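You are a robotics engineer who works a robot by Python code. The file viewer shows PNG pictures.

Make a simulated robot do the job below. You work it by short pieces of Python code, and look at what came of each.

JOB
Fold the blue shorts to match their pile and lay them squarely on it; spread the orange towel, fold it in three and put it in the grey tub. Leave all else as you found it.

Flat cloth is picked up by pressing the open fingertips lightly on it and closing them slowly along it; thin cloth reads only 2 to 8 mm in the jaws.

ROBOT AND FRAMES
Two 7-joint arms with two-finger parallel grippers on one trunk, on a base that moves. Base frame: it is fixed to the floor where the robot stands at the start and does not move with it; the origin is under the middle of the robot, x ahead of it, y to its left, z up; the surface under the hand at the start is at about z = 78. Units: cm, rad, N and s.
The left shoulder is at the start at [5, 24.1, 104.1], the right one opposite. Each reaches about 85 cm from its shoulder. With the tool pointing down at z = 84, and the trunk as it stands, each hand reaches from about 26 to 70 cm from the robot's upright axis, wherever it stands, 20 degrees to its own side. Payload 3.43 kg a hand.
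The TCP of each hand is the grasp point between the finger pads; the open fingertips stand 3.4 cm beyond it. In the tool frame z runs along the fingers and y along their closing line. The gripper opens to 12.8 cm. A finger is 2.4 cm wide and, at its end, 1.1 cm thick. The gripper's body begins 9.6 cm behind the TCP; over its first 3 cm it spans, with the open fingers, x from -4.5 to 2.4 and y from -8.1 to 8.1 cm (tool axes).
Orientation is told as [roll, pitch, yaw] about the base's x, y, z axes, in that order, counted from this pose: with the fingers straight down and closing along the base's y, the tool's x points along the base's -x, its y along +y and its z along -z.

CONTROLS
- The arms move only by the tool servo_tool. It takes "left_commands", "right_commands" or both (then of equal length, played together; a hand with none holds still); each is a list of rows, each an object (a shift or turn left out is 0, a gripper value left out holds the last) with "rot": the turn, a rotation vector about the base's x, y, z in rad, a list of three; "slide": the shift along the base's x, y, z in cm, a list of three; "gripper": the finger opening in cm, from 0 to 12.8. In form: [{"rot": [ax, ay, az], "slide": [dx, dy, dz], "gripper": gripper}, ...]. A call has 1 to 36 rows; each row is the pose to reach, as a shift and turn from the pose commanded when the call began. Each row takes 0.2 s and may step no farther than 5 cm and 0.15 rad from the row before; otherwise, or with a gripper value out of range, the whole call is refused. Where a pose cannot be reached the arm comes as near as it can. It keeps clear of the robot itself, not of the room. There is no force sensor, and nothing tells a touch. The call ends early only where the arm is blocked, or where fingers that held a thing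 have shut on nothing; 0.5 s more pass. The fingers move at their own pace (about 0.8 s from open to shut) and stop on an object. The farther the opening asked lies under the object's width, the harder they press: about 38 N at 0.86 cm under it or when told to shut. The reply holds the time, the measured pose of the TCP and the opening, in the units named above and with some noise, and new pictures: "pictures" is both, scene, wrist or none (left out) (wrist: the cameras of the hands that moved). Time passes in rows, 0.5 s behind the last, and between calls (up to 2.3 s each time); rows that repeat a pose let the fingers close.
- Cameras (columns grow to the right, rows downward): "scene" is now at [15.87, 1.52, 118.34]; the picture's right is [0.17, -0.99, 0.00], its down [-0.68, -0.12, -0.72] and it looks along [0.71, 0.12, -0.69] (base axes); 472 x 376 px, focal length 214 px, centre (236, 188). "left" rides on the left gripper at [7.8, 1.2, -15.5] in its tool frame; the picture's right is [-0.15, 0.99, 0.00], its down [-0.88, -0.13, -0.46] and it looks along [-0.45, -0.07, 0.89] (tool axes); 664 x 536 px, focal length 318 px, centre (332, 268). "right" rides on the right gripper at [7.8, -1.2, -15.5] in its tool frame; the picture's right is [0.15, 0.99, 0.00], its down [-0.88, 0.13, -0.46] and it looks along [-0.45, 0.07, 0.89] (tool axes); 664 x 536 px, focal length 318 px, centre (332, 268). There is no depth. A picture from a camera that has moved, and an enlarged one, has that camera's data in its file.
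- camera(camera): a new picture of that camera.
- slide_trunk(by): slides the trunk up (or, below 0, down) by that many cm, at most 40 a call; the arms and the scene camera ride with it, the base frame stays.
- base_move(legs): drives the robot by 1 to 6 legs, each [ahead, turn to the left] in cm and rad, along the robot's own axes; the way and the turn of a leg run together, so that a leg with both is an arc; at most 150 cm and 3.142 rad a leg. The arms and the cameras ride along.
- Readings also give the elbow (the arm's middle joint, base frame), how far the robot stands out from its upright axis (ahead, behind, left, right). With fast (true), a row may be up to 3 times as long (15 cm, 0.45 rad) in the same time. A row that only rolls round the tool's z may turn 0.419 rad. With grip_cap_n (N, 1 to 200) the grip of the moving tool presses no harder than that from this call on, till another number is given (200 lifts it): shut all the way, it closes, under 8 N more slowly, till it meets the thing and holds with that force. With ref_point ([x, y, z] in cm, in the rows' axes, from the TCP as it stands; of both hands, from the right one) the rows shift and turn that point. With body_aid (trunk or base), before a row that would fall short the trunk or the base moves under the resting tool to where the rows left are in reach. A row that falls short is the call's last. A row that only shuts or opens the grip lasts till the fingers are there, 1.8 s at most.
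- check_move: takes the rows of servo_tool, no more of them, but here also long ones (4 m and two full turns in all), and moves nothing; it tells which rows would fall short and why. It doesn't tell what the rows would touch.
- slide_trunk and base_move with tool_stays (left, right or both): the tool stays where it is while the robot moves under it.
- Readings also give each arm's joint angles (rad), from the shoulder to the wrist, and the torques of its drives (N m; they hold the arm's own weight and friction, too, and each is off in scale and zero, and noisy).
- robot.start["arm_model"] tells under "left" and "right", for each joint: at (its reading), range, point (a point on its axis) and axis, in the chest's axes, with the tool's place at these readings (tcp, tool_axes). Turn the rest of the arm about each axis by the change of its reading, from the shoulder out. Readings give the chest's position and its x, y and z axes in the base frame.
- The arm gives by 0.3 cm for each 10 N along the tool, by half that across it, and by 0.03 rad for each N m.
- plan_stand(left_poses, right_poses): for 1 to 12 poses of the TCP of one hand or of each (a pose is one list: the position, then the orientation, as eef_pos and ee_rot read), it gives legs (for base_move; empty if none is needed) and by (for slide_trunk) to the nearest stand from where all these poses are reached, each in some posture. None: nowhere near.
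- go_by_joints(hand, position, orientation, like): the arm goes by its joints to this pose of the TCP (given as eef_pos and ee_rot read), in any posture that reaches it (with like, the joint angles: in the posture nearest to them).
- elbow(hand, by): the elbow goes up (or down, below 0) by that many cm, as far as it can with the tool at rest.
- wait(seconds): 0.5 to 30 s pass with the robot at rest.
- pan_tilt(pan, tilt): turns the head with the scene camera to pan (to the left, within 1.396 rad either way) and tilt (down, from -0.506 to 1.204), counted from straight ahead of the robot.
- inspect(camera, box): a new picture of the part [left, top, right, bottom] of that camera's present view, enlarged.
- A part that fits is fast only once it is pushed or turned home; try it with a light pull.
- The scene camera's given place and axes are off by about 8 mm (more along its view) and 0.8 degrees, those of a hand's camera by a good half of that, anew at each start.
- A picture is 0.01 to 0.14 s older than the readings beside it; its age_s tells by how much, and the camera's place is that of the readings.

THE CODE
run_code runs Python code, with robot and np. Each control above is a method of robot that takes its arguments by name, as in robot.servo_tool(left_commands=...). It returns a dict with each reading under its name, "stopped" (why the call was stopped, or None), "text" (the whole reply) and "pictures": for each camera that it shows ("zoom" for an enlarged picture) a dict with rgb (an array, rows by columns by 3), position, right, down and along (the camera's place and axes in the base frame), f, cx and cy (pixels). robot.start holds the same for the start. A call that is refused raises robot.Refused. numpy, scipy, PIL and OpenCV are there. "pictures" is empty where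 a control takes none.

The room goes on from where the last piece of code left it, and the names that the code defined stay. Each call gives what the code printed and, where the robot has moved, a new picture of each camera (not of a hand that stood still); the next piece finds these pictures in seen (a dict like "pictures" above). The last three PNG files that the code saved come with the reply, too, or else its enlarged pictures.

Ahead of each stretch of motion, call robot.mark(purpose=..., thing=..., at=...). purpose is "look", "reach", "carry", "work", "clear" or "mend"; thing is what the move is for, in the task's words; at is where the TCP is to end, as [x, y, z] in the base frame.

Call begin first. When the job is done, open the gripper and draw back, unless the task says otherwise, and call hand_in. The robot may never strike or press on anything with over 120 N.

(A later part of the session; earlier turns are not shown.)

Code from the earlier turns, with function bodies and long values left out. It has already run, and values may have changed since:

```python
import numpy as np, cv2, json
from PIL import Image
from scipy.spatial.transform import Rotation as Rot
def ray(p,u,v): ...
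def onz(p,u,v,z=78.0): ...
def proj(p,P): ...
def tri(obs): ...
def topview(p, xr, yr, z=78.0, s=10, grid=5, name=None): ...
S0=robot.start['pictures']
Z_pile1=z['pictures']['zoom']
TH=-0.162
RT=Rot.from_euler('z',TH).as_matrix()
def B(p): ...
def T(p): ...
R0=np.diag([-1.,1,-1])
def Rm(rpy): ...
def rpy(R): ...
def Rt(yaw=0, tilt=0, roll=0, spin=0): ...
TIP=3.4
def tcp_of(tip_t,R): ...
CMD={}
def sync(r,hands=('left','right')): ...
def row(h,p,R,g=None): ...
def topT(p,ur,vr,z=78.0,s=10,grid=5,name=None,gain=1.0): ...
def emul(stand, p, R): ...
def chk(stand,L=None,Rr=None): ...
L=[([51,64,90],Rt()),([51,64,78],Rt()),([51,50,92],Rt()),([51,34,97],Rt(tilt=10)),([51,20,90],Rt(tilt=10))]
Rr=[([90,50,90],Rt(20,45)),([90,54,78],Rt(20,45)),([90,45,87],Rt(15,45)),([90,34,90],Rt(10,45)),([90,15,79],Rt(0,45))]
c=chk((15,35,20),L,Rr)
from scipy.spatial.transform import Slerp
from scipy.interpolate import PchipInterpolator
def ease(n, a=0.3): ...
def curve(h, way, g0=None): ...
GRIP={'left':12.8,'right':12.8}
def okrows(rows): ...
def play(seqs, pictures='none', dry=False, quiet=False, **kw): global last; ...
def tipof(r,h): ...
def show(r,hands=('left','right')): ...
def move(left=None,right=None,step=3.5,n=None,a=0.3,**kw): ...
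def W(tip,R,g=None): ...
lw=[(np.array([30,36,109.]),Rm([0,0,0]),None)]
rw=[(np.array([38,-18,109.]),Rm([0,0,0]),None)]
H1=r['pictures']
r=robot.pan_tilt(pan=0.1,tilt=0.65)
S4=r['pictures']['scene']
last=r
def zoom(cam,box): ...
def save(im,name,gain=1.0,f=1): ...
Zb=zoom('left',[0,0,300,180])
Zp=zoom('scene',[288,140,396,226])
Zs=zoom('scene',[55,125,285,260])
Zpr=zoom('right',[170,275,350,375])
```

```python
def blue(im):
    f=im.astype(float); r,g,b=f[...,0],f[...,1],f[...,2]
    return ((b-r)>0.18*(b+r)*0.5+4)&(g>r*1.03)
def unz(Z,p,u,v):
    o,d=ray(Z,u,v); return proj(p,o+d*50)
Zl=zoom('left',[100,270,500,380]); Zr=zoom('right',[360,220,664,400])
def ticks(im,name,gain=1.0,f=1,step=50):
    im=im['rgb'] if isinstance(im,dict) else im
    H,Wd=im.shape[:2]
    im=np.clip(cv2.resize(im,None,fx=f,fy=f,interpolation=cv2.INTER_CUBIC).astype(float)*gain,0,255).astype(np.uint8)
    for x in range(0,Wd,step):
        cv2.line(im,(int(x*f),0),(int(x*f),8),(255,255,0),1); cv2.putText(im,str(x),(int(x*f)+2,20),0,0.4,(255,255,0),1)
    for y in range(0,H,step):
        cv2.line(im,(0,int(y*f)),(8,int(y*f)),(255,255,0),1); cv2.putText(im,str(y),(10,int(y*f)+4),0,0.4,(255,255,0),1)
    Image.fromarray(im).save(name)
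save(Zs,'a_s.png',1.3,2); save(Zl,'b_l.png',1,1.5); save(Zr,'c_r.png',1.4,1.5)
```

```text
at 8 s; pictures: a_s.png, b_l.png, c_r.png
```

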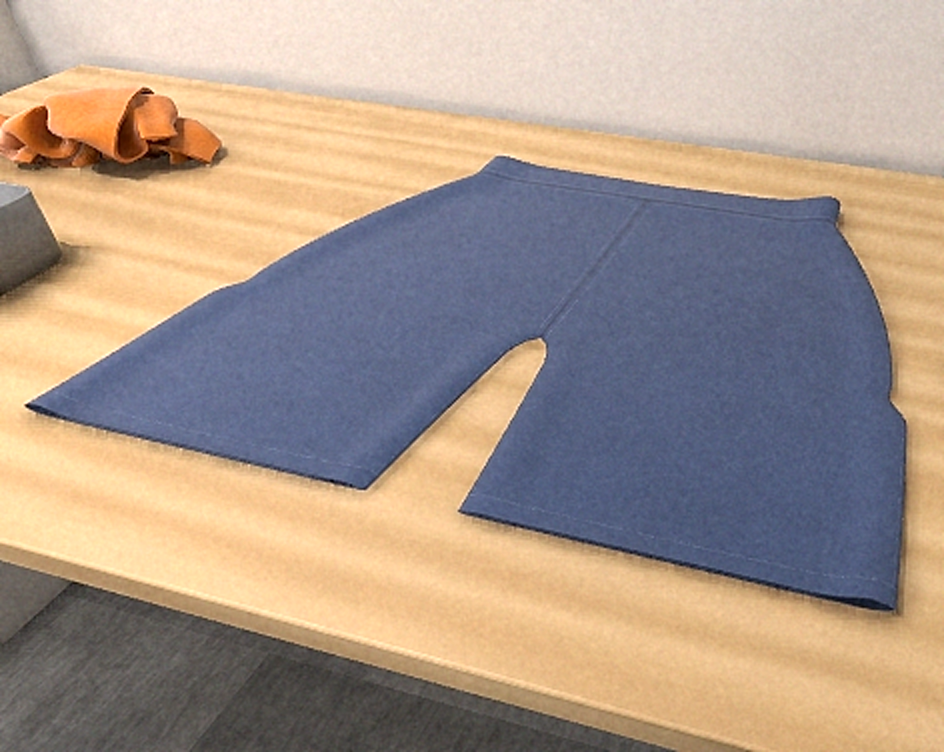

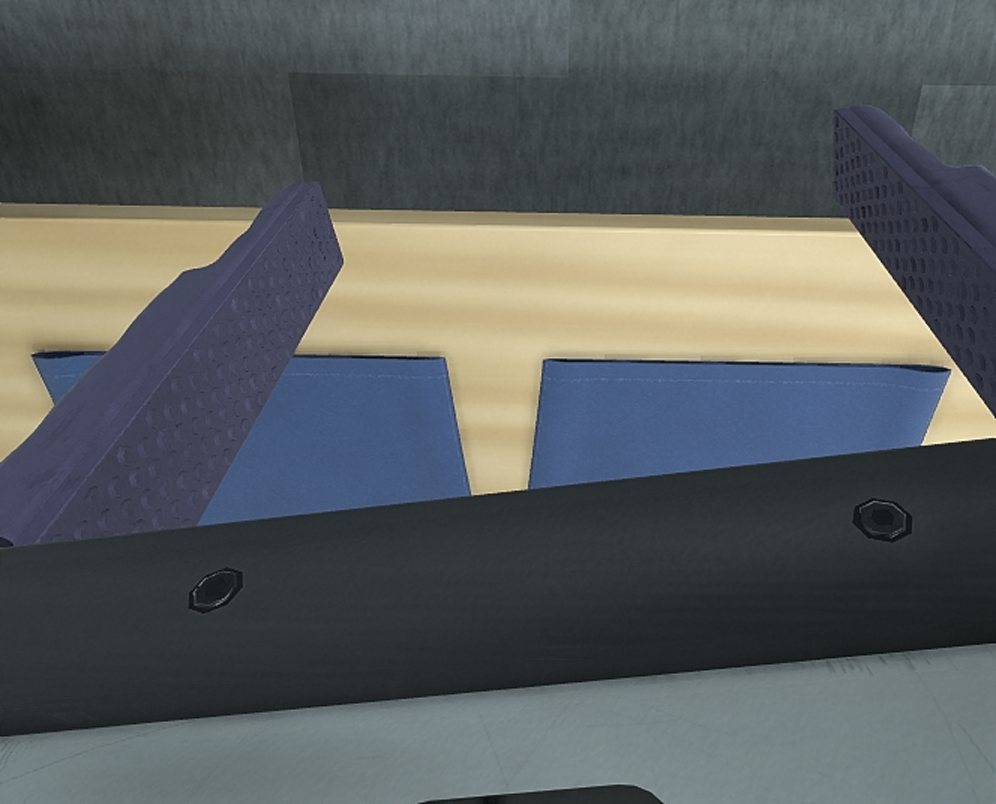

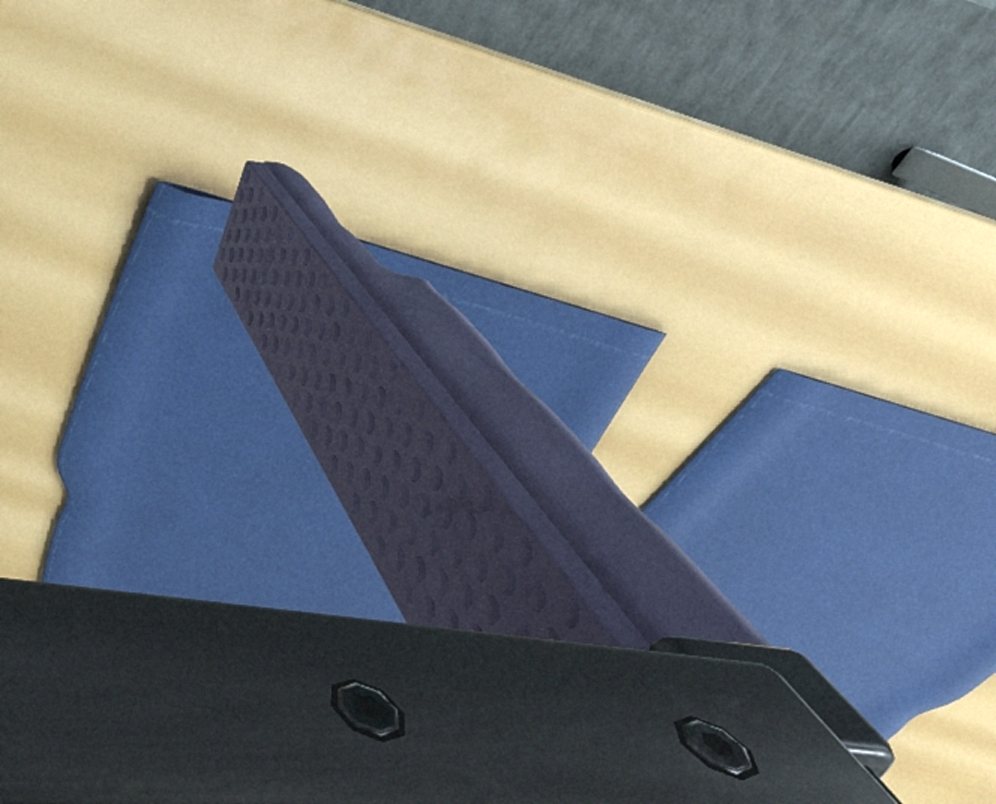

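```python
from scipy.optimize import least_squares
CAL={c:np.zeros(6) for c in ('scene','left','right')}
def fix(p,cam,x=None):
    x=CAL[cam] if x is None else x
    A=np.stack([p['right'],p['down'],p['along']],1).astype(float)
    A2=A@Rot.from_rotvec(x[3:]).as_matrix()
    q=dict(p); q['position']=np.array(p['position'])+A@x[:3]; q['right'],q['down'],q['along']=A2[:,0],A2[:,1],A2[:,2]
    return q
OBS=[] # name, cam, pic, u, v, sigma_px
def add(cam,p,f,sig,**pts):
    for k,(u,v) in pts.items(): OBS.append((k,cam,{a:b for a,b in p.items() if a!='rgb'},u/f,v/f,sig))
add('scene',Zs,2,0.8,RO=(896,610),RI=(459,512),LI=(367,488),LO=(25,406))
add('left',Zl,1.5,1.0,RO=(32,355),RI=(444,358),LI=(544,360),LO=(950,370))
add('right',Zr,1.5,1.0,RO=(157,181),RI=(665,334),LI=(777,369))
add('left',S0['left'],1,1.0,RO=(94,328),RI=(335,329),LI=(392,330))
add('right',S0['right'],1,1.0,RO=(315,226),RI=(550,294),LI=(600,310))
add('scene',Zp,2,1.2,A=(678,617),Bq=(630,655),C=(606,682),D=(875,490),E=(868,528),F=(65,432))
add('right',Zpr,1.4,1.5,A=(349,284),Bq=(408,249),C=(418,233),D=(71,436),E=(79,402),F=(884,522))
add('scene',Z_pile1,2,1.5,A=(688,537),Bq=(657,579),C=(645,610),D=(828,370),E=(830,407))
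def toolpt(r,h,q): return np.array(r[h+'_eef_pos'])+Rm(r[h+'_ee_rot'])@np.array(q)
rH=last
FOBS=[] # cam,pic,u,v,reading,hand,sx,sy
for (u,v,sx,sy) in [(318,182,1,-1),(343,262,-1,-1),(835,110,1,1),(835,193,-1,1)]: FOBS.append(('left',Zl,u/1.5,v/1.5,rH,'left',sx,sy,1.5))
for (u,v,sx,sy) in [(247,162,1,1),(214,268,-1,1)]: FOBS.append(('right',Zr,u/1.5,v/1.5,rH,'right',sx,sy,1.5))
for (u,v,sx,sy) in [(225,208,1,-1),(226,244,-1,-1)]: FOBS.append(('right',H1['right'],u,v,rH,'right',sx,sy,1.0))
def bundle(flat=('RO','RI','LI','LO'),verbose=True):
    names=sorted({o[0] for o in OBS}); cams=('scene','left','right')
    X0=[tri([(o[2],o[3],o[4]) for o in OBS if o[0]==n])[0] for n in names]
    def res(x):
        c={k:x[6*i:6*i+6] for i,k in enumerate(cams)}; w,zt=x[18],x[19]; X=dict(zip(names,x[20:].reshape(-1,3))); out=[]
        for n,cam,p,u,v,s in OBS: out+=list((proj(fix(p,cam,c[cam]),X[n])-[u,v])/s)
        for cam,p,u,v,r,h,sx,sy,s in FOBS: out+=list((proj(fix(p,cam,c[cam]),toolpt(r,h,[sx*w,sy*r[h+'_finger_gap']/2,3.4]))-[u,v])/s)
        for k in cams:
            s=1 if k=='scene' else 0.55
            out+=list(c[k][:3]/(np.array([.5,.5,.8])*s))+list(c[k][3:]/(0.009*s))
        out.append((w-1.2)/0.15)
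        for n in flat: out.append((X[n][2]-zt)/0.15)
        return np.array(out)
    s=least_squares(res,np.concatenate([np.zeros(18),[1.2,78.3],np.ravel(X0)]))
    cov=np.linalg.inv(s.jac.T@s.jac); sd=np.sqrt(np.diag(cov))
    for i,k in enumerate(cams): CAL[k]=s.x[6*i:6*i+6]; print(k,np.round(CAL[k][:3],2),np.round(np.degrees(CAL[k][3:]),2))
    print('w',s.x[18],'z',s.x[19],'+-',sd[19],'rms',np.sqrt(np.mean(s.fun**2)))
    X=dict(zip(names,s.x[20:].reshape(-1,3)))
    for i,n in enumerate(names): print(n,np.round(T(X[n]),2),np.round(sd[20+3*i:23+3*i],2))
    return X
PTS=bundle()
Zsf=fix(Zs,'scene')
for n,(u,v) in dict(crotch=(538,339),WL=(499,156),WR=(838,199),WC=(655,184),notchR=(890,400),edge1=(0,545),edge2=(700,738),farL=(80,66),far2=(940,178)).items(): print(n,np.round(T(onz(Zsf,u/2,v/2,78.3)),1))
topT(fix(S4,'scene'),(30,108),(-55,125),z=78.2,s=6,name='a_top.png',gain=1.2)
topT(Zsf,(42,102),(-3,72),z=78.3,s=13,name='b_top.png',gain=1.3)
topT(fix(Zp,'scene'),(55,100),(-38,8),z=80.8,s=18,name='c_top.png',gain=1.5)
```

```text
scene [-0.42 -0.16 -1.24] [-0.1   0.09 -0.86]
left [0.06 0.05 0.36] [-0.3   0.03  0.03]
right [ 0.22 -0.    0.79] [ 0.11 -0.24  0.18]
w 1.1285711603899264 z 78.20897010611245 +- 0.18778092349618483 rms 0.49704146096294244
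A [ 66.27 -19.78  80.06] [0.39 0.2  0.48]
Bq [ 64.72 -18.3   79.56] [0.36 0.18 0.46]
C [ 65.24 -18.26  77.85] [0.37 0.18 0.48]
D [ 75.12 -27.65  80.12] [0.64 0.39 0.66]
E [ 75.03 -28.02  78.56] [0.63 0.39 0.68]
F [70.14 -0.56 80.49] [0.37 0.11 0.39]
LI [47.93 37.95 78.12] [0.14 0.11 0.19]
LO [48.2  66.23 78.28] [0.25 0.23 0.23]
RI [47.83 31.11 78.1 ] [0.13 0.09 0.18]
RO [47.81  2.98 78.33] [0.11 0.07 0.18]
crotch [66.2 34.4 78.3]
WL [96.8 54.  78.3]
WR [97.5 15.6 78.3]
WC [95.2 34.9 78.3]
notchR [66.5  5.9 78.3]
edge1 [37.6 56.3 78.3]
edge2 [37.4 11.5 78.3]
farL [106.3 122.1  78.3]
far2 [105.6   5.8  78.3]
at 8 s; pictures: a_top.png, b_top.png, c_top.png
```

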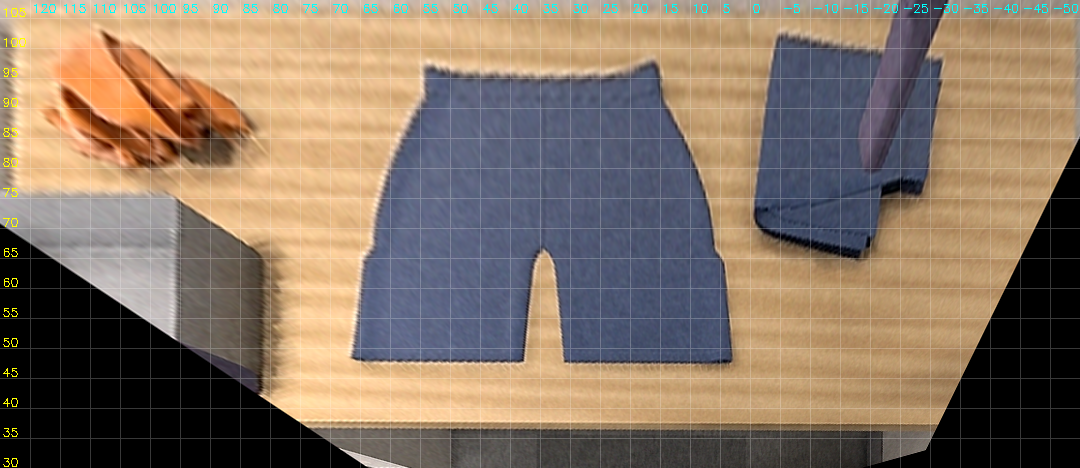

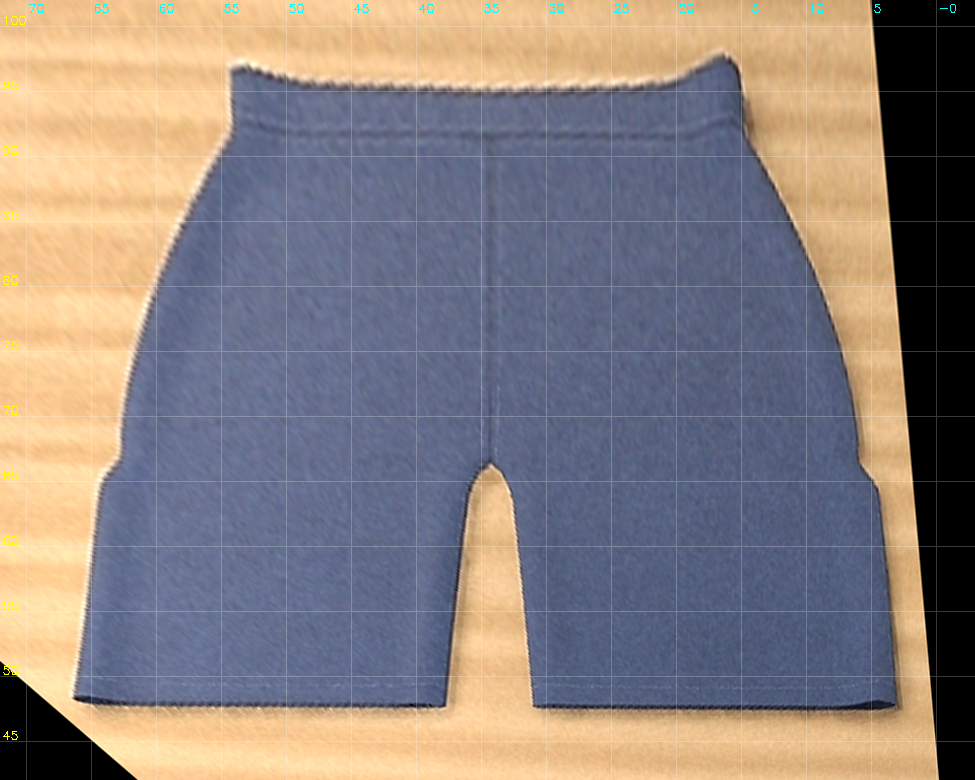

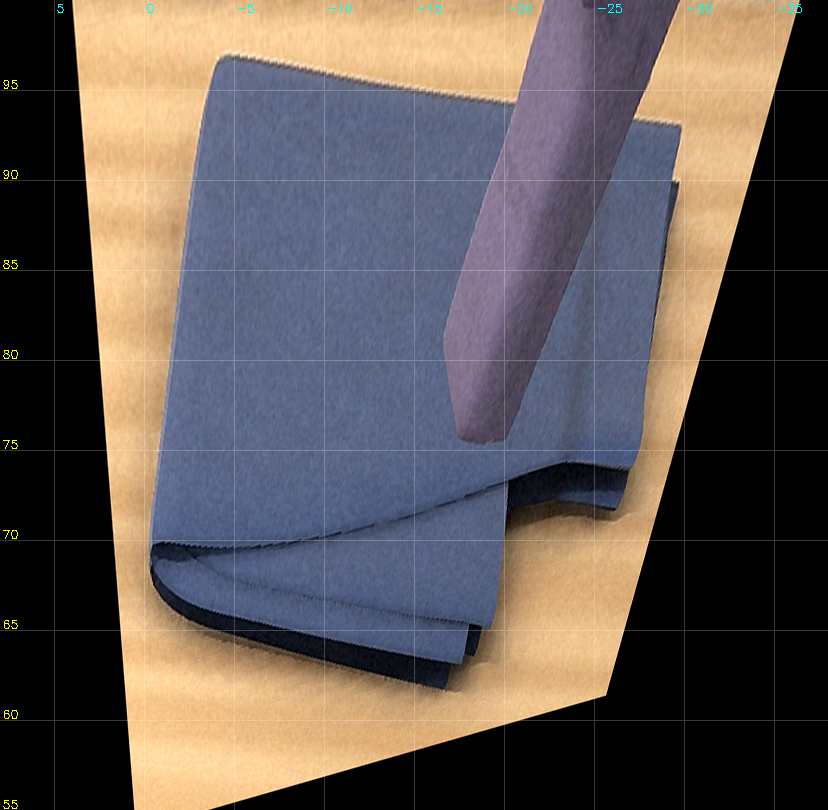

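```python
import time
AM=robot.start['arm_model']
def rodr(a,t):
    K=np.array([[0,-a[2],a[1]],[a[2],0,-a[0]],[-a[1],a[0],0]]); return np.eye(3)+np.sin(t)*K+(1-np.cos(t))*K@K
MOD={h:dict(at=np.array(AM[h]['at']),rng=np.array(AM[h]['range']),pt=np.array(AM[h]['point']),ax=np.array([np.array(a)/np.linalg.norm(a) for a in AM[h]['axis']]),tcp=np.array(AM[h]['tcp']),R=np.array(AM[h]['tool_axes']).T) for h in AM}
def fk(h,q):
    m=MOD[h]; R=np.eye(3); t=np.zeros(3); P=[];A=[]
    for i in range(7):
        P.append(R@m['pt'][i]+t); A.append(R@m['ax'][i])
        Ri=rodr(m['ax'][i],q[i]-m['at'][i]); t=t+R@(m['pt'][i]-Ri@m['pt'][i]); R=R@Ri
    return R@m['tcp']+t,R@m['R'],np.array(P),np.array(A)
def ik(h,p,R,q0,it=60,marg=0.03):
    m=MOD[h]; q=np.array(q0,float); lo,hi=m['rng'][:,0]+marg,m['rng'][:,1]-marg
    for k in range(it):
        x,Rc,P,A=fk(h,q); e=np.concatenate([p-x,25*Rot.from_matrix(R@Rc.T).as_rotvec()])
        if np.linalg.norm(e)<0.03: break
        J=np.vstack([np.cross(A,x-P).T,25*A.T]); n=np.linalg.norm(e); e=e*min(1,8/n)
        for _ in range(3):
            dq=J.T@np.linalg.solve(J@J.T+0.5*np.eye(6),e); bad=((q<=lo+1e-6)&(dq<0))|((q>=hi-1e-6)&(dq>0))
            if not bad.any(): break
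            J[:,bad]=0
        q=np.clip(q+dq,lo,hi)
    x,Rc,P,A=fk(h,q)
    return q,np.linalg.norm(np.concatenate([p-x,25*Rot.from_matrix(R@Rc.T).as_rotvec()]))
for h in ('left','right'): print(np.round(fk(h,last[h+'_joint angles'])[0]+last['chest position'],2),last[h+'_eef_pos'])
def foldL(roll_end=-30,tilt=0,yaw=0):
    return [([50.5,62,90],Rt(yaw,tilt)),([50.5,62,78],Rt(yaw,tilt)),([50.5,50,90],Rt(yaw,tilt)),([50.5,34.5,97],Rt(yaw,tilt,roll_end*0.3)),([50.5,19,90],Rt(yaw,tilt,roll_end*0.75)),([50.5,7,79.5],Rt(yaw,tilt,roll_end))]
def foldR(yaw0=15,t0=40,t1=30):
    return [([88,48,90],Rt(yaw0,t0)),([91.5,51,78],Rt(yaw0,t0)),([91.5,43.5,85],Rt(yaw0*.7,t0)),([91.5,34.5,89],Rt(yaw0*.4,(t0+t1)/2)),([91.5,25.5,85],Rt(0,t1)),([91.5,18.5,79.5],Rt(0,t1))]
t0=time.time()
for st in [(19.5,30,0),(19.5,34,0),(19.5,38,0),(18.5,30,10)]:
    c=chk(st,foldL(),foldR()); print(st,c['text'],'\n')
print(time.time()-t0)
```

```text
[ 30.24  35.57 108.45] [30.24, 35.58, 108.45]
[ 38.01 -18.02 108.98] [38.01, -18.01, 108.99]
(19.5, 30, 0) right hand would fall short: row 1, 2, 3, 4 (row 1: the arm would meet the robot's body; short by 4.9 cm and 0.07 rad; another posture of the arm reaches the last pose; with body_aid the robot looks for a place from which the rows are in reach) 

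(19.5, 34, 0) right hand would fall short: row 2, 3 (row 2: the arm would meet the robot's body; short by 11.8 cm and 0.0 rad; another posture of the arm reaches the last pose; with body_aid the robot looks for a place from which the rows are in reach) 

(19.5, 38, 0) left hand would fall short: row 6 (row 6: the arm would meet the robot's body; short by 4.7 cm and 0.035 rad; no clear posture reaches the last pose from here; it does with the tool turned by [-0.262, 0.0, 0.0] rad about the base axes; with body_aid the robot looks for a place from which the rows are in reach)
right hand would fall short: row 2 (row 2: the arm would meet the robot's body; short by 2.2 cm and 0.0 rad; another posture of the arm reaches the last pose; with body_aid the robot looks for a place from which the rows are in reach) 

(18.5, 30, 10) right hand would fall short: row 2, 3 (row 2: the arm would meet the robot's body; short by 4.4 cm and 0.0 rad; another posture of the arm reaches the last pose; with body_aid the robot looks for a place from which the rows are in reach) 

1.4493117332458496
at 8 s; pictures: scene
```

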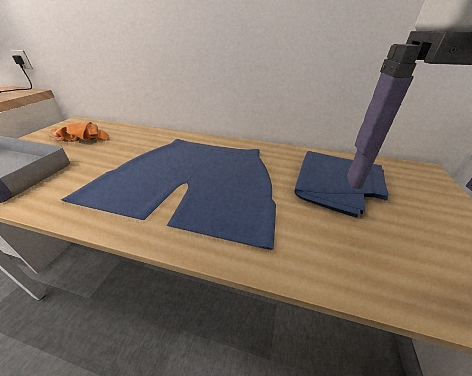

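```python
import re
def brief(c):
    out=[]
    for k,v in c.items():
        if 'short' in k:
            s=str(v); m=re.search(r'^(row [\d, ]+) \((.*?); short by ([\d.]+) cm',s)
            out.append(k[0].upper()+':'+(m.group(1)+'|'+m.group(2)[:50]+'|'+m.group(3) if m else s[:90]))
    return ' '.join(out) if out else 'OK'
print('right alone')
for st in [(19.5,30,0),(19.5,34,0),(19.5,38,0),(18.5,30,10),(18.5,34,10)]:
    for y0,t0_ in [(15,40),(25,45),(35,45),(35,52)]:
        print(st,y0,t0_,brief(chk(st,None,foldR(y0,t0_))))
print('left alone')
for st in [(19.5,30,0),(19.5,34,0),(19.5,38,0),(18.5,30,10),(18.5,34,10)]:
    for ro in [-20,-30,-40,-50]:
        print(st,ro,brief(chk(st,foldL(ro),None)))
```

```text
right alone
(19.5, 30, 0) 15 40 R:row 1, 2, 3|row 1: the arm would meet the robot's body|4.9
(19.5, 30, 0) 25 45 R:row 2, 3|row 2: the arm would meet the robot's body|11.3
(19.5, 30, 0) 35 45 R:row 2, 3|row 2: the arm would meet the robot's body|6.8
(19.5, 30, 0) 35 52 R:row 2|row 2: the arm would meet the robot's body|2.1
(19.5, 34, 0) 15 40 R:row 2, 3|row 2: the arm would meet the robot's body|11.8
(19.5, 34, 0) 25 45 R:row 2|row 2: the arm would meet the robot's body|2.2
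(19.5, 34, 0) 35 45 OK
(19.5, 34, 0) 35 52 OK
(19.5, 38, 0) 15 40 R:row 2|row 2: the arm would meet the robot's body|2.2
(19.5, 38, 0) 25 45 OK
(19.5, 38, 0) 35 45 OK
(19.5, 38, 0) 35 52 OK
(18.5, 30, 10) 15 40 R:row 2|row 2: the arm would meet the robot's body|4.4
(18.5, 30, 10) 25 45 OK
(18.5, 30, 10) 35 45 OK
(18.5, 30, 10) 35 52 OK
(18.5, 34, 10) 15 40 OK
(18.5, 34, 10) 25 45 OK
(18.5, 34, 10) 35 45 OK
(18.5, 34, 10) 35 52 OK
left alone
(19.5, 30, 0) -20 OK
(19.5, 30, 0) -30 OK
(19.5, 30, 0) -40 OK
(19.5, 30, 0) -50 OK
(19.5, 34, 0) -20 L:row 6|row 6: the arm would meet the robot's body|3.8
(19.5, 34, 0) -30 OK
(19.5, 34, 0) -40 OK
(19.5, 34, 0) -50 OK
(19.5, 38, 0) -20 L:row 6|row 6: the arm would meet the robot's body|10.6
(19.5, 38, 0) -30 L:row 6|row 6: the arm would meet the robot's body|4.7
(19.5, 38, 0) -40 OK
(19.5, 38, 0) -50 OK
(18.5, 30, 10) -20 L:row 6|row 6: the arm would meet the robot's body|6.5
(18.5, 30, 10) -30 OK
(18.5, 30, 10) -40 OK
(18.5, 30, 10) -50 OK
(18.5, 34, 10) -20 L:row 6|row 6: the arm would meet the robot's body|12.7
(18.5, 34, 10) -30 L:row 6|row 6: the arm would meet the robot's body|6.7
(18.5, 34, 10) -40 L:row 6|row 6: the arm would meet the robot's body|1.7
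(18.5, 34, 10) -50 OK
at 8 s; pictures: scene
```

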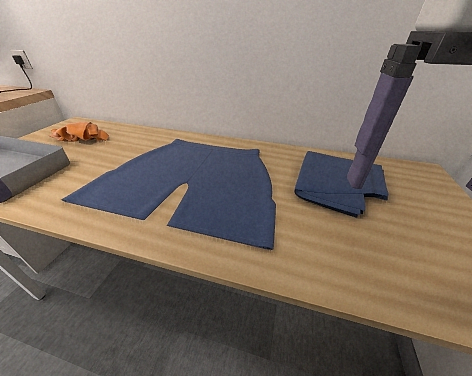

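```python
print('same point:',brief(chk((18.5,31,10),[([60,45,90],Rt()),([65,38,90],Rt())],[([60,20,90],Rt()),([65,38,90],Rt())])))
print('cross:',brief(chk((18.5,31,10),[([60,50,90],Rt()),([62,30,90],Rt()),([62,30,90],Rt())],[([60,10,90],Rt()),([60,10,90],Rt()),([62,40,90],Rt())])))
for st in [(18.5,31,10),(18.5,32,8),(19,33,5),(18.5,31,10,6),(18.5,31,10,-5)]:
    for y0,ro in [(20,-35),(25,-40)]:
        print(st,y0,ro,brief(chk(st,foldL(ro),foldR(y0,45))))
```

```text
same point: L:row 2|row 2: the arm would meet the other arm|2.3 R:row 2|row 2: the arm would meet the other arm|5.5
cross: R:row 3|row 3: the arm would meet the other arm|17.2
(18.5, 31, 10) 20 -35 OK
(18.5, 31, 10) 25 -40 OK
(18.5, 32, 8) 20 -35 OK
(18.5, 32, 8) 25 -40 OK
(19, 33, 5) 20 -35 OK
(19, 33, 5) 25 -40 OK
(18.5, 31, 10, 6) 20 -35 OK
(18.5, 31, 10, 6) 25 -40 OK
(18.5, 31, 10, -5) 20 -35 OK
(18.5, 31, 10, -5) 25 -40 OK
at 8 s; pictures: scene
```

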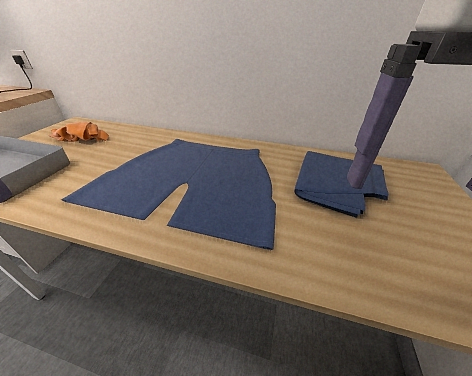

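```python
def stand(r=None):
    x,y,h=(r or last)['robot x, y, heading']; p=T([x,y,0]); return np.array([p[0],p[1],np.degrees(h-TH)])
def simlegs(legs,st=None,trace=False):
    u,v,h=stand() if st is None else st; h=np.radians(h); tr=[]
    for d,a in legs:
        for k in range(40):
            u+=d/40*np.cos(h+a/80); v+=d/40*np.sin(h+a/80); h+=a/40; tr.append((u,v,np.degrees(h)))
    return np.array(tr) if trace else np.array(tr[-1])
BODY=np.array([[13.5,0],[13,12],[12,18.5],[0,21],[-12,18],[-14,0]]); BODY=np.vstack([BODY,BODY*[1,-1]])
def clearance(tr):
    h=np.radians(tr[:,2])[:,None]; return 37.5-(tr[:,0][:,None]+BODY[:,0]*np.cos(h)-BODY[:,1]*np.sin(h)).max(1)
def solve_legs(f,x0,goal):
    s=least_squares(lambda x:simlegs(f(x))-np.array(goal),x0); legs=[[round(float(d),2),round(float(a),4)] for d,a in f(s.x)]
    tr=simlegs(legs,trace=True); print(legs,np.round(tr[-1],1),'min clearance %.1f'%clearance(tr).min()); return legs
def drive(legs,**kw):
    global last
    r=robot.base_move(legs=legs,**kw); last=r; sync(r); print('stopped',r['stopped'],'stand',np.round(stand(),2),'t',r['t']); return r
legs=solve_legs(lambda x:[[0,x[0]],[x[1],0],[14,x[2]],[5,0]],[1.2,20,-1.2],(18.2,31.8,8))
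robot.mark(purpose='reach',thing='blue shorts',at=[round(float(a),1) for a in B([50.5,62,90])])
r=drive(legs); S5=r['pictures']['scene']; print(r['text'])
```

```text
[[0.0, 1.2369], [21.93, 0.0], [14.0, -1.2603], [5.0, 0.0]] [18.2 31.8  8. ] min clearance 4.8
stopped None stand [18.54 31.42  6.93] t 16.6
t: 16.6
left_eef_pos: [55.01, 62.04, 108.47]
left_ee_rot: [0.0, 0.002, -0.04]
left_finger_gap: 12.8
left_joint angles: [2.957, 1.133, -2.253, 1.871, -0.892, 2.011, -2.442]
left_joint torques: [7.51, -5.37, 4.34, -3.15, 0.13, 0.14, -0.05]
left_elbow: [34.3, 78.8, 118.2]
right_eef_pos: [60.52, 8.17, 108.99]
right_ee_rot: [0.0, 0.0, -0.042]
right_finger_gap: 12.8
right_joint angles: [2.391, 0.67, -1.717, 1.665, -0.887, 1.869, -2.089]
right_joint torques: [11.05, -1.35, 6.03, -4.66, 0.14, -0.13, -0.03]
right_elbow: [44.2, -15.0, 122.6]
trunk travel left (down, up): [-21.2, 18.9]
robot x, y, heading: [23.37, 28.02, -0.041]
stands out: [43.0, 28.0, 59.0, 48.0]
chest position: [23.3, 27.71, 104.1]
chest axes: [[0.9992, -0.041, -0.0004], [0.041, 0.9992, 0.0], [0.0004, 0.0, 1.0]]
head pan, tilt: [0.098, 0.649]
at 17 s; pictures: scene, right, left
```

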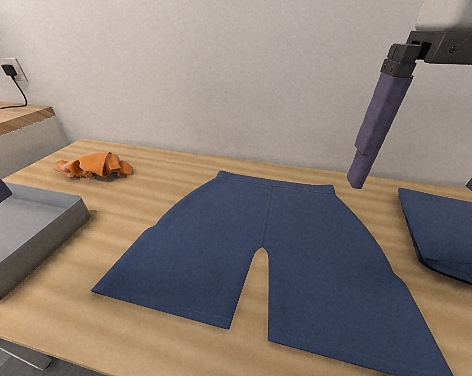

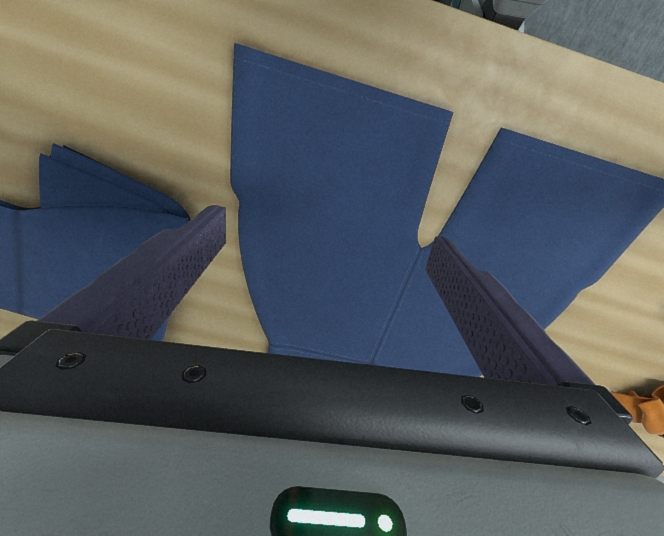

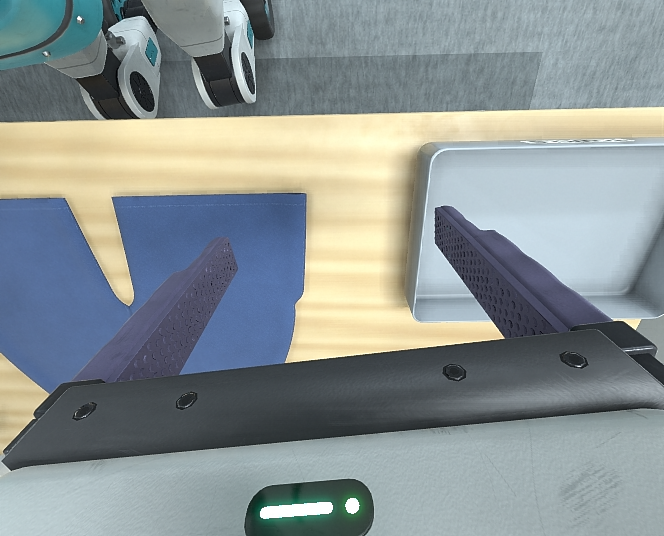

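```python
H2={k:seen[k] for k in seen}
for cam,pts in (('right',dict(RO=(235,42),RI=(453,113),LI=(501,128),crotch=(421,248))),('left',dict(RI=(65,198),LI=(112,197),LO=(306,193),crotch=(130,306))),('scene',dict(LO=(91,291),LI=(229,329),RI=(269,340),crotch=(262,246)))):
    for k,(u,v) in pts.items(): print(cam,k,np.round(T(onz(fix(H2[cam],cam),u,v,78.25)),2))
Zw=zoom('scene',[200,155,350,215]); Zrw=zoom('right',[230,280,500,385]); Zp2=zoom('right',[0,120,240,340])
save(Zw,'a_w.png',1.6,2); save(Zrw,'b_rw.png',1.6,1.5); save(Zp2,'c_p.png',1.8,1.5)
```

```text
right RO [47.72  3.17 78.25]
right RI [48.   31.27 78.25]
right LI [47.99 38.11 78.25]
right crotch [66.71 34.51 78.25]
left RI [47.76 31.61 78.25]
left LI [47.8  38.41 78.25]
left LO [47.98 66.32 78.25]
left crotch [66.51 35.03 78.25]
scene LO [48.09 66.32 78.25]
scene LI [47.93 38.2  78.25]
scene RI [47.89 31.24 78.25]
scene crotch [66.78 34.91 78.25]
at 17 s; pictures: a_w.png, b_rw.png, c_p.png
```

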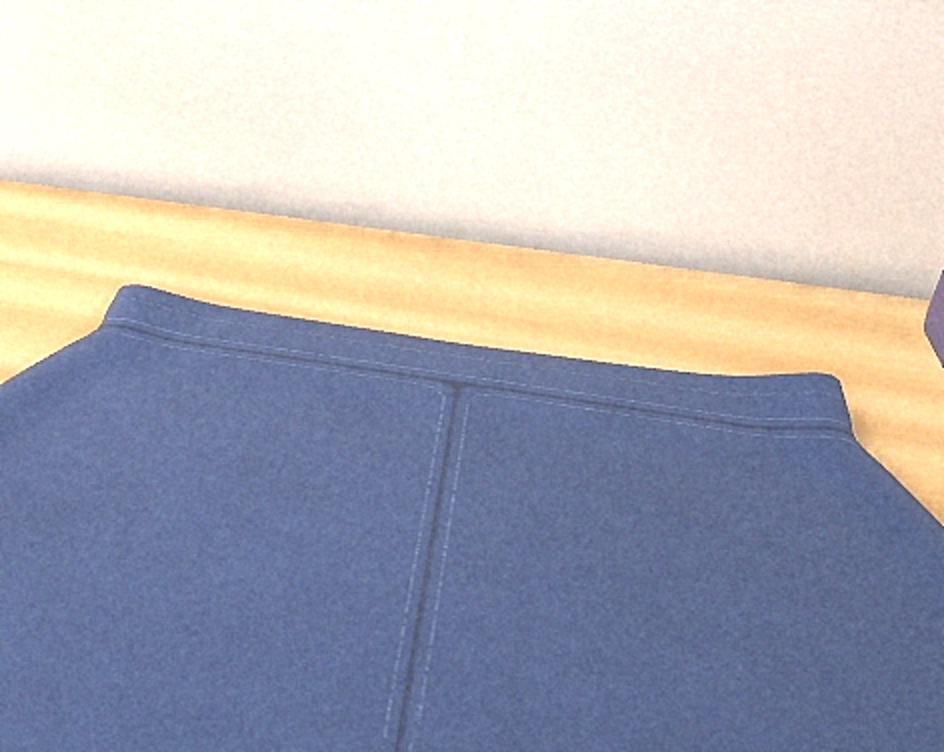

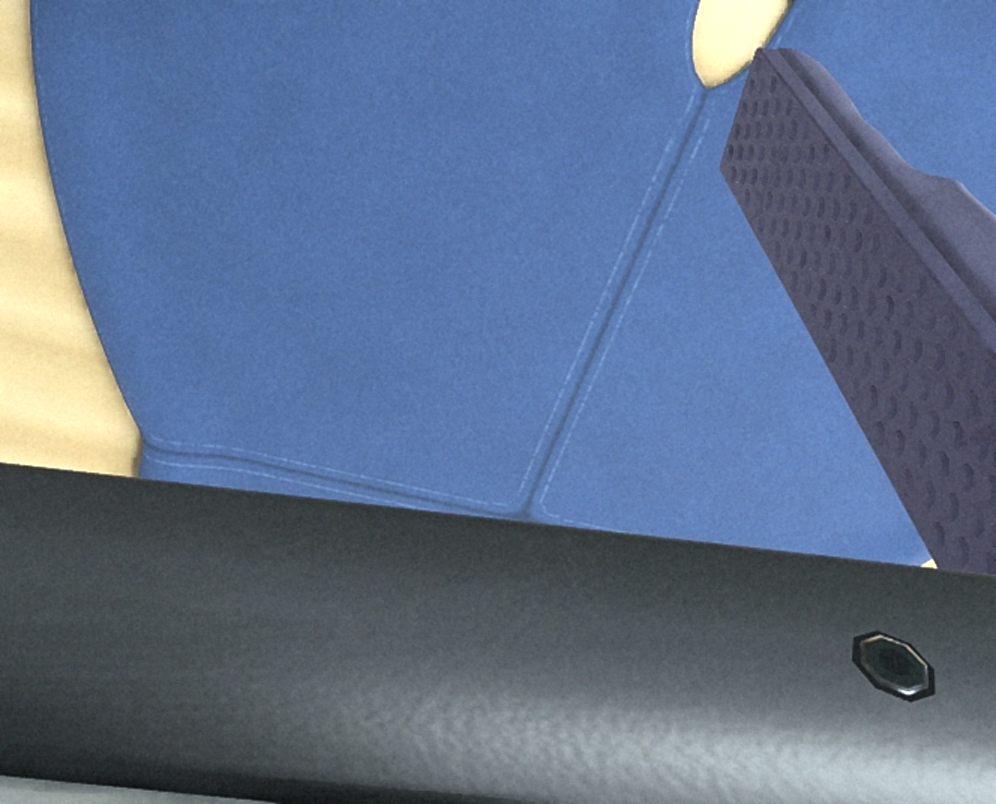

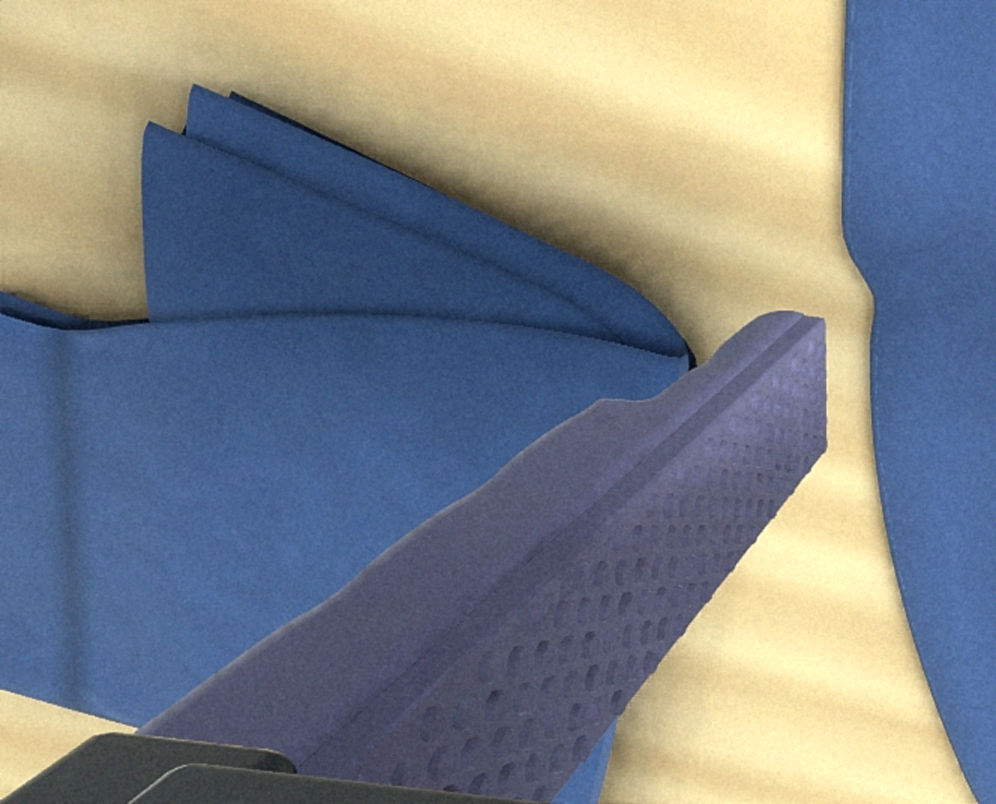

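```python
add('right',H2['right'],1,1.0,RO=(235,42),RI=(453,113),LI=(501,128))
add('left',H2['left'],1,1.0,RI=(65,198),LI=(112,197),LO=(306,193),crotch=(130,306))
add('scene',H2['scene'],1,1.0,LO=(91,291),LI=(229,329),RI=(269,340),crotch=(262,246))
add('right',Zrw,1.5,1.5,crotch=(708,88),WT=(526,517),BR=(141,452))
add('scene',Zw,2,1.0,WT=(456,385),BR=(853,431),BL=(104,321),WL=(130,285))
add('scene',Zs,2,1.0,crotch=(538,339),WT=(644,201),BR=(835,222),BL=(479,172),WL=(499,156))
add('right',Zp2,1.5,1.5,A=(148,122),Bq=(192,84),C=(232,92),F=(686,355))
PTS=bundle()
```

```text
scene [-0.34 -0.05 -1.21] [-0.05 -0.03 -0.93]
left [0.03 0.1  0.36] [-0.17  0.12 -0.13]
right [ 0.25 -0.02  0.79] [ 0.03 -0.33  0.05]
w 1.1285564078562118 z 78.03158401419552 +- 0.11753714810326353 rms 0.5407716984879559
A [ 66.76 -19.89  79.62] [0.11 0.09 0.13]
BL [92.42 54.3  78.26] [0.74 0.2  0.51]
BR [92.49 14.92 78.16] [0.29 0.13 0.28]
Bq [ 65.04 -18.37  79.29] [0.11 0.08 0.13]
C [ 65.52 -18.31  77.6 ] [0.11 0.09 0.14]
D [ 75.68 -27.82  79.72] [0.28 0.18 0.29]
E [ 75.6  -28.19  78.15] [0.28 0.19 0.3 ]
F [70.49 -0.43 80.12] [0.12 0.08 0.15]
LI [47.98 38.1  77.9 ] [0.08 0.08 0.1 ]
LO [48.06 66.33 78.15] [0.12 0.12 0.14]
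RI [47.92 31.23 77.88] [0.08 0.07 0.1 ]
RO [47.88  3.   78.19] [0.08 0.06 0.11]
WL [95.97 53.82 78.53] [0.79 0.2  0.51]
WT [91.5  34.79 78.13] [0.32 0.1  0.28]
crotch [66.8  34.8  77.76] [0.13 0.09 0.17]
at 17 s; pictures: none, as the robot has not moved
```

```python
_play=play
def play(seqs,dry=False,force=False,**kw):
    args={h+'_commands':[row(h,p,R,g) for p,R,g in s] for h,s in seqs.items()}
    c=robot.check_move(**args); b=brief(c)
    if dry or (b!='OK' and not force):
        print('CHECK:',b if b=='OK' else c['text'])
        if not dry: raise RuntimeError('would fall short; nothing moved')
        return c
    return _play(seqs,**kw)
def mark(purpose,thing,tip,R=None):
    robot.mark(purpose=purpose,thing=thing,at=[round(float(a),1) for a in (tcp_of(tip,R) if R is not None else B(tip))])
RL=Rt(0,0); RR=Rt(25,46)
gL=np.array([50.4,63.9,77.7]); gR=np.array([92.8,53.0,78.5])
test_L=[(gL+[0,0,6],RL),(gL,RL),([50.4,62.2,77.7],RL),([50.4,50,90],RL),([50.4,34.7,97],Rt(0,0,-10)),([50.4,19,90],Rt(0,0,-25)),([50.4,7,79.5],Rt(0,0,-33)),([50.4,4,82],Rt(0,0,-38))]
test_R=[(gR+[-4,-6,12],RR),(gR,RR),(gR+[.7,-1.5,0],RR),([93.5,44,86],Rt(17,43)),([93.5,34.7,90],Rt(8,40)),([93.5,25.5,86],Rt(-3,38)),([93.5,18.5,80],Rt(-12,36)),([93.5,15.5,83],Rt(-12,36))]
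print(brief(chk(None,test_L,test_R)))
lw=[W([49.5,65,92],RL,6),W(gL+[0,0,3],RL,4.6)]
rw=[W([78,36,98],Rt(15,28),7),W([90,50.5,87],RR,5),W(gR+[0,0,3],RR,4.6)]
mark('reach','blue shorts: left edge at hem and waistband',gL+[0,0,3],RL)
r=move(lw,rw,step=4.2,pictures='both')
```

```text
R:row 2, 3|row 2: the arm would meet the robot's body|2.3
CHECK: right hand would fall short: row 17, 18, 19 (row 17: the arm would meet the robot's body; short by 0.6 cm and 0.0 rad; no clear posture reaches the last pose from here; it does with the base 10.0 cm ahead and 0.0 to the left; with body_aid the robot looks for a place from which the rows are in reach)
Traceback (most recent call last):
  File "code17", line 21, in <module>
    r=move(lw,rw,step=4.2,pictures='both')
  File "code7", line 55, in move
    return play(seqs,**kw)
  File "code17", line 8, in play
    if not dry: raise RuntimeError('would fall short; nothing moved')
                ^^^^^^^^^^^^^^^^^^^^^^^^^^^^^^^^^^^^^^^^^^^^^^^^^^^^^
RuntimeError: would fall short; nothing moved
at 17 s; pictures: scene
```

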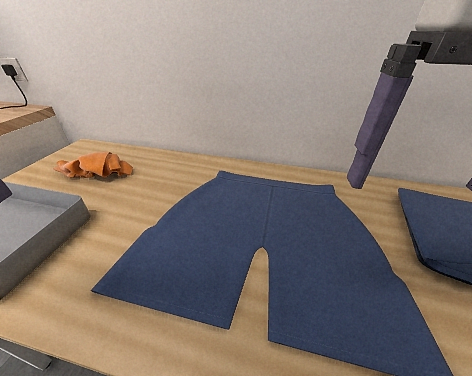

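```python
def seqs_fold(yaw,tilt,u,roll=-33):
    RR=Rt(yaw,tilt); c,s=np.cos(np.radians(yaw)),np.sin(np.radians(yaw)); k=1.13*np.cos(np.radians(tilt))
    ve=np.interp(u,[85,90,92.4,96],[58,55.5,54.3,54.3])
    out=np.array([u,ve+0.3]); cen=out+2.3*np.array([s,-c]); g=np.array([cen[0]+k*c,cen[1]+k*s,77.7+1.13*np.sin(np.radians(tilt))])
    tl=[(gL+[0,0,6],RL),(gL+[0,0,3],RL),(gL,RL),([50.4,62.2,77.7],RL),([50.4,50,90],RL),([50.4,34.7,97],Rt(0,0,-10)),([50.4,19,90],Rt(0,0,-25)),([50.4,7,79.5],Rt(0,0,roll)),([50.4,4,82],Rt(0,0,roll-5))]
    ue=g[0]+1.6*s
    tr=[(g+[-4,-6,12],RR),(g+[0,0,3],RR),(g+[0,0,-.3],RR),(g+[1.6*s,-1.6*c,0],RR),([ue,44,86],Rt(yaw*.7,tilt-3)),([ue,34.7,90],Rt(yaw*.35,40)),([ue,25.5,86],Rt(-3,38)),([ue,18.5,80],Rt(-12,36)),([ue,15.5,83],Rt(-12,36))]
    return g,tl,tr
for yaw,tilt,u in [(25,50,91),(28,48,91),(30,46,91),(30,50,91),(33,48,91),(25,48,89.5),(28,48,90)]:
    g,tl,tr=seqs_fold(yaw,tilt,u); print(yaw,tilt,u,np.round(g,1),brief(chk(None,tl,tr)))
```

```text
25 50 91 [92.6 53.5 78.6] R:row 2, 3|row 2: the arm would meet the robot's body|0.5
28 48 91 [92.7 53.6 78.5] R:row 2, 3, 4|row 2: the arm would meet the robot's body|0.8
30 46 91 [92.8 53.7 78.5] R:row 2, 3, 4|row 2: the arm would meet the robot's body|1.6
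30 50 91 [92.8 53.7 78.6] R:row 3|row 3: the arm would meet the robot's body|1.7
33 48 91 [92.9 53.8 78.5] R:row 2, 3, 4|row 2: the arm would meet the robot's body|0.5
25 48 89.5 [91.2 54.3 78.5] R:row 2, 3|row 2: the arm would meet the robot's body|0.7
28 48 90 [91.7 54.1 78.5] R:row 2, 3|row 2: the arm would meet the robot's body|0.4
at 17 s; pictures: scene
```

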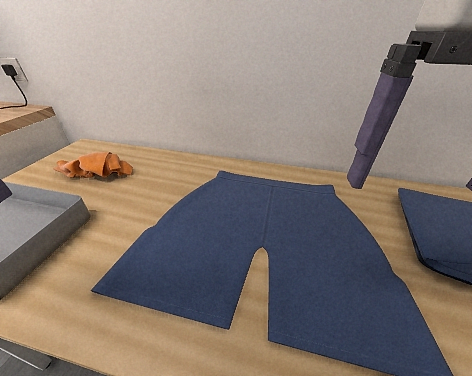

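```python
s0=stand()
for d in [(0,0,3,0),(0,0,5,0),(1.5,0,0,0),(1.2,0,3,0),(0,0,0,-5),(0,0,0,6),(0,0,0,12)]:
    st=(s0[0]+d[0],s0[1]+d[1],s0[2]+d[2],d[3])
    for yaw,tilt,u in [(25,47,91),(30,50,90.5)]:
        g,tl,tr=seqs_fold(yaw,tilt,u); print(d,yaw,tilt,u,brief(chk(st,tl,tr)))
for yaw,tilt,u in [(30,52,90),(33,52,90.5),(35,53,91)]:
    g,tl,tr=seqs_fold(yaw,tilt,u); print(yaw,tilt,u,np.round(g,1),brief(chk(None,tl,tr)))
```

```text
(0, 0, 3, 0) 25 47 91 L:row 8|row 8: the arm would meet the robot's body|1.0
(0, 0, 3, 0) 30 50 90.5 L:row 8|row 8: the arm would meet the robot's body|1.0
(0, 0, 5, 0) 25 47 91 L:row 8|row 8: the arm would meet the robot's body|1.9
(0, 0, 5, 0) 30 50 90.5 L:row 8|row 8: the arm would meet the robot's body|1.9
(1.5, 0, 0, 0) 25 47 91 R:row 3|row 3: the arm would meet the robot's body|3.2
(1.5, 0, 0, 0) 30 50 90.5 OK
(1.2, 0, 3, 0) 25 47 91 L:row 8|row 8: the arm would meet the robot's body|1.6
(1.2, 0, 3, 0) 30 50 90.5 L:row 8|row 8: the arm would meet the robot's body|1.6
(0, 0, 0, -5) 25 47 91 R:row 2, 3, 4|row 2: the arm would meet the robot's body|1.7
(0, 0, 0, -5) 30 50 90.5 OK
(0, 0, 0, 6) 25 47 91 R:row 2, 3, 4, 5|row 2: the arm would meet the robot's body|2.5
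(0, 0, 0, 6) 30 50 90.5 R:row 2, 3, 4|row 2: the arm would meet the robot's body|0.7
(0, 0, 0, 12) 25 47 91 R:row 2, 3, 4, 5|row 2: the arm would meet the robot's body|3.8
(0, 0, 0, 12) 30 50 90.5 R:row 2, 3, 4, 5|row 2: the arm would meet the robot's body|2.4
30 52 90 [91.8 54.2 78.6] OK
33 52 90.5 [92.3 54.  78.6] OK
35 53 91 [92.9 53.8 78.6] OK
at 17 s; pictures: scene
```

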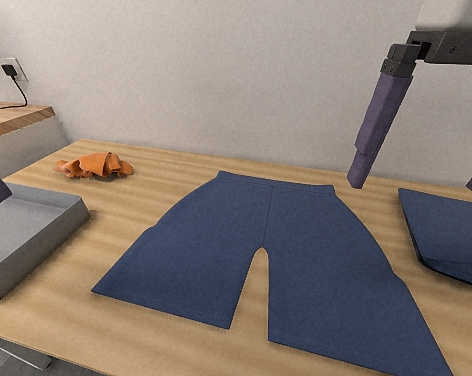

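```python
RR=Rt(30,52)
gR=np.array([91.7,54.3,78.6]); gL=np.array([50.4,64.1,77.7])
lw=[W([49.5,65,92],RL,6),W(gL+[0,0,2.2],RL,4.4)]
rw=[W([76,35,99],Rt(17,30),7),W([88.5,51,88],RR,5),W(gR+[0,0,2.2],RR,4.4)]
mark('reach','blue shorts: left edge at hem and waistband',gL+[0,0,2.2],RL)
r=move(lw,rw,step=4.2,pictures='both')
```

```text
left tip(T) [50.42 64.14 79.9 ] err [ 0.01  0.03 -0.  ] rerr 0.006 gap 4.61 q [2.185, 1.171, -2.166, 2.208, -1.403, 1.421, -2.311] tau [9.78, -2.36, 4.89, -0.83, -0.07, -0.06, -0.06] elb [ 29.  85. 111.]
right tip(T) [91.62 54.33 80.8 ] err [-0.08  0.04  0.01] rerr 0.003 gap 4.52 q [1.573, -0.257, -1.963, 0.609, -1.873, 0.585, -2.323] tau [19.67, 0.36, 4.47, -3.06, -0.22, -0.83, 0.13] elb [ 55.  21. 103.]
t 20.7 chest z 104.08 {}
at 21 s; pictures: scene, right, left
```

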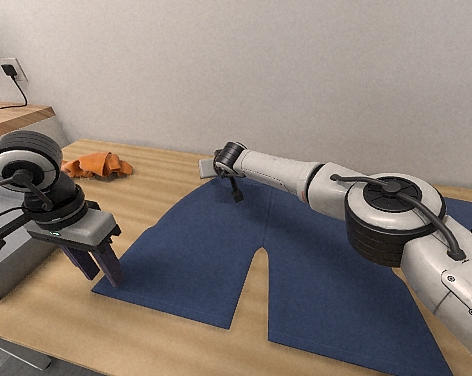

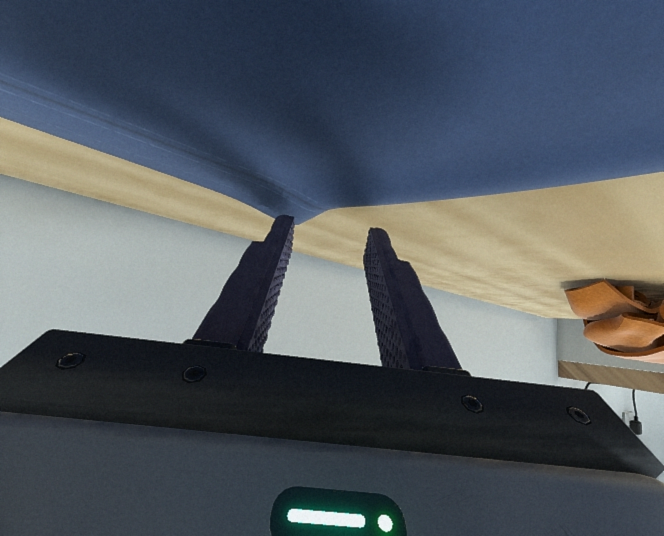

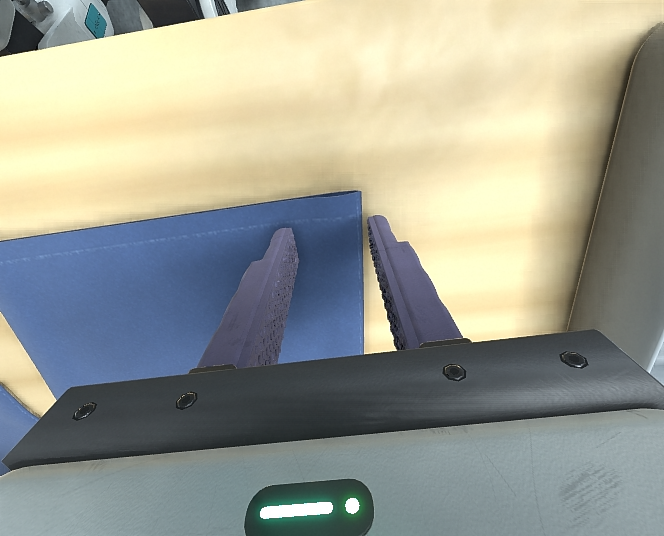

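```python
H3=dict(seen)
def foot(tip,R,g):
    out=[]
    for s in (1,-1):
        out.append(np.array([B(tip)+R@np.array([x,s*(g/2+y),0]) for x,y in [(1.13,0),(1.13,1.1),(-1.13,1.1),(-1.13,0)]]))
    return out
def overlay(p,cam,polys,name,gain=1.0,f=1.5,closed=True):
    q=fix(p,cam); im=np.clip(cv2.resize(p['rgb'],None,fx=f,fy=f,interpolation=cv2.INTER_CUBIC).astype(float)*gain,0,255).astype(np.uint8)
    for i,P in enumerate(polys):
        cv2.polylines(im,[np.round(proj(q,P)*f).astype(np.int32)],closed,[(255,0,0),(0,255,0),(255,255,0),(255,0,255)][i%4],1)
    Image.fromarray(im).save(name)
Za=zoom('left',[250,150,450,300]); Zb_=zoom('right',[210,140,430,280])
overlay(Za,'left',foot(gL,RL,4.4),'a.png')
overlay(Zb_,'right',foot(gR,RR,4.4)+[np.array([B([u,v,78]) for u,v in [(80,60.2),(85,58),(90,55.4),(92.4,54.3),(95.5,54.3),(95.3,40)]])],'b.png',1.6,closed=False)
for z in (77.7,78,78.3): print(np.round(T(onz(fix(H3['left'],'left'),361,191,z)),2))
```

```text
[48.27 66.38 77.7 ]
[48.19 66.37 78.  ]
[48.12 66.35 78.3 ]
at 21 s; pictures: a.png, b.png
```

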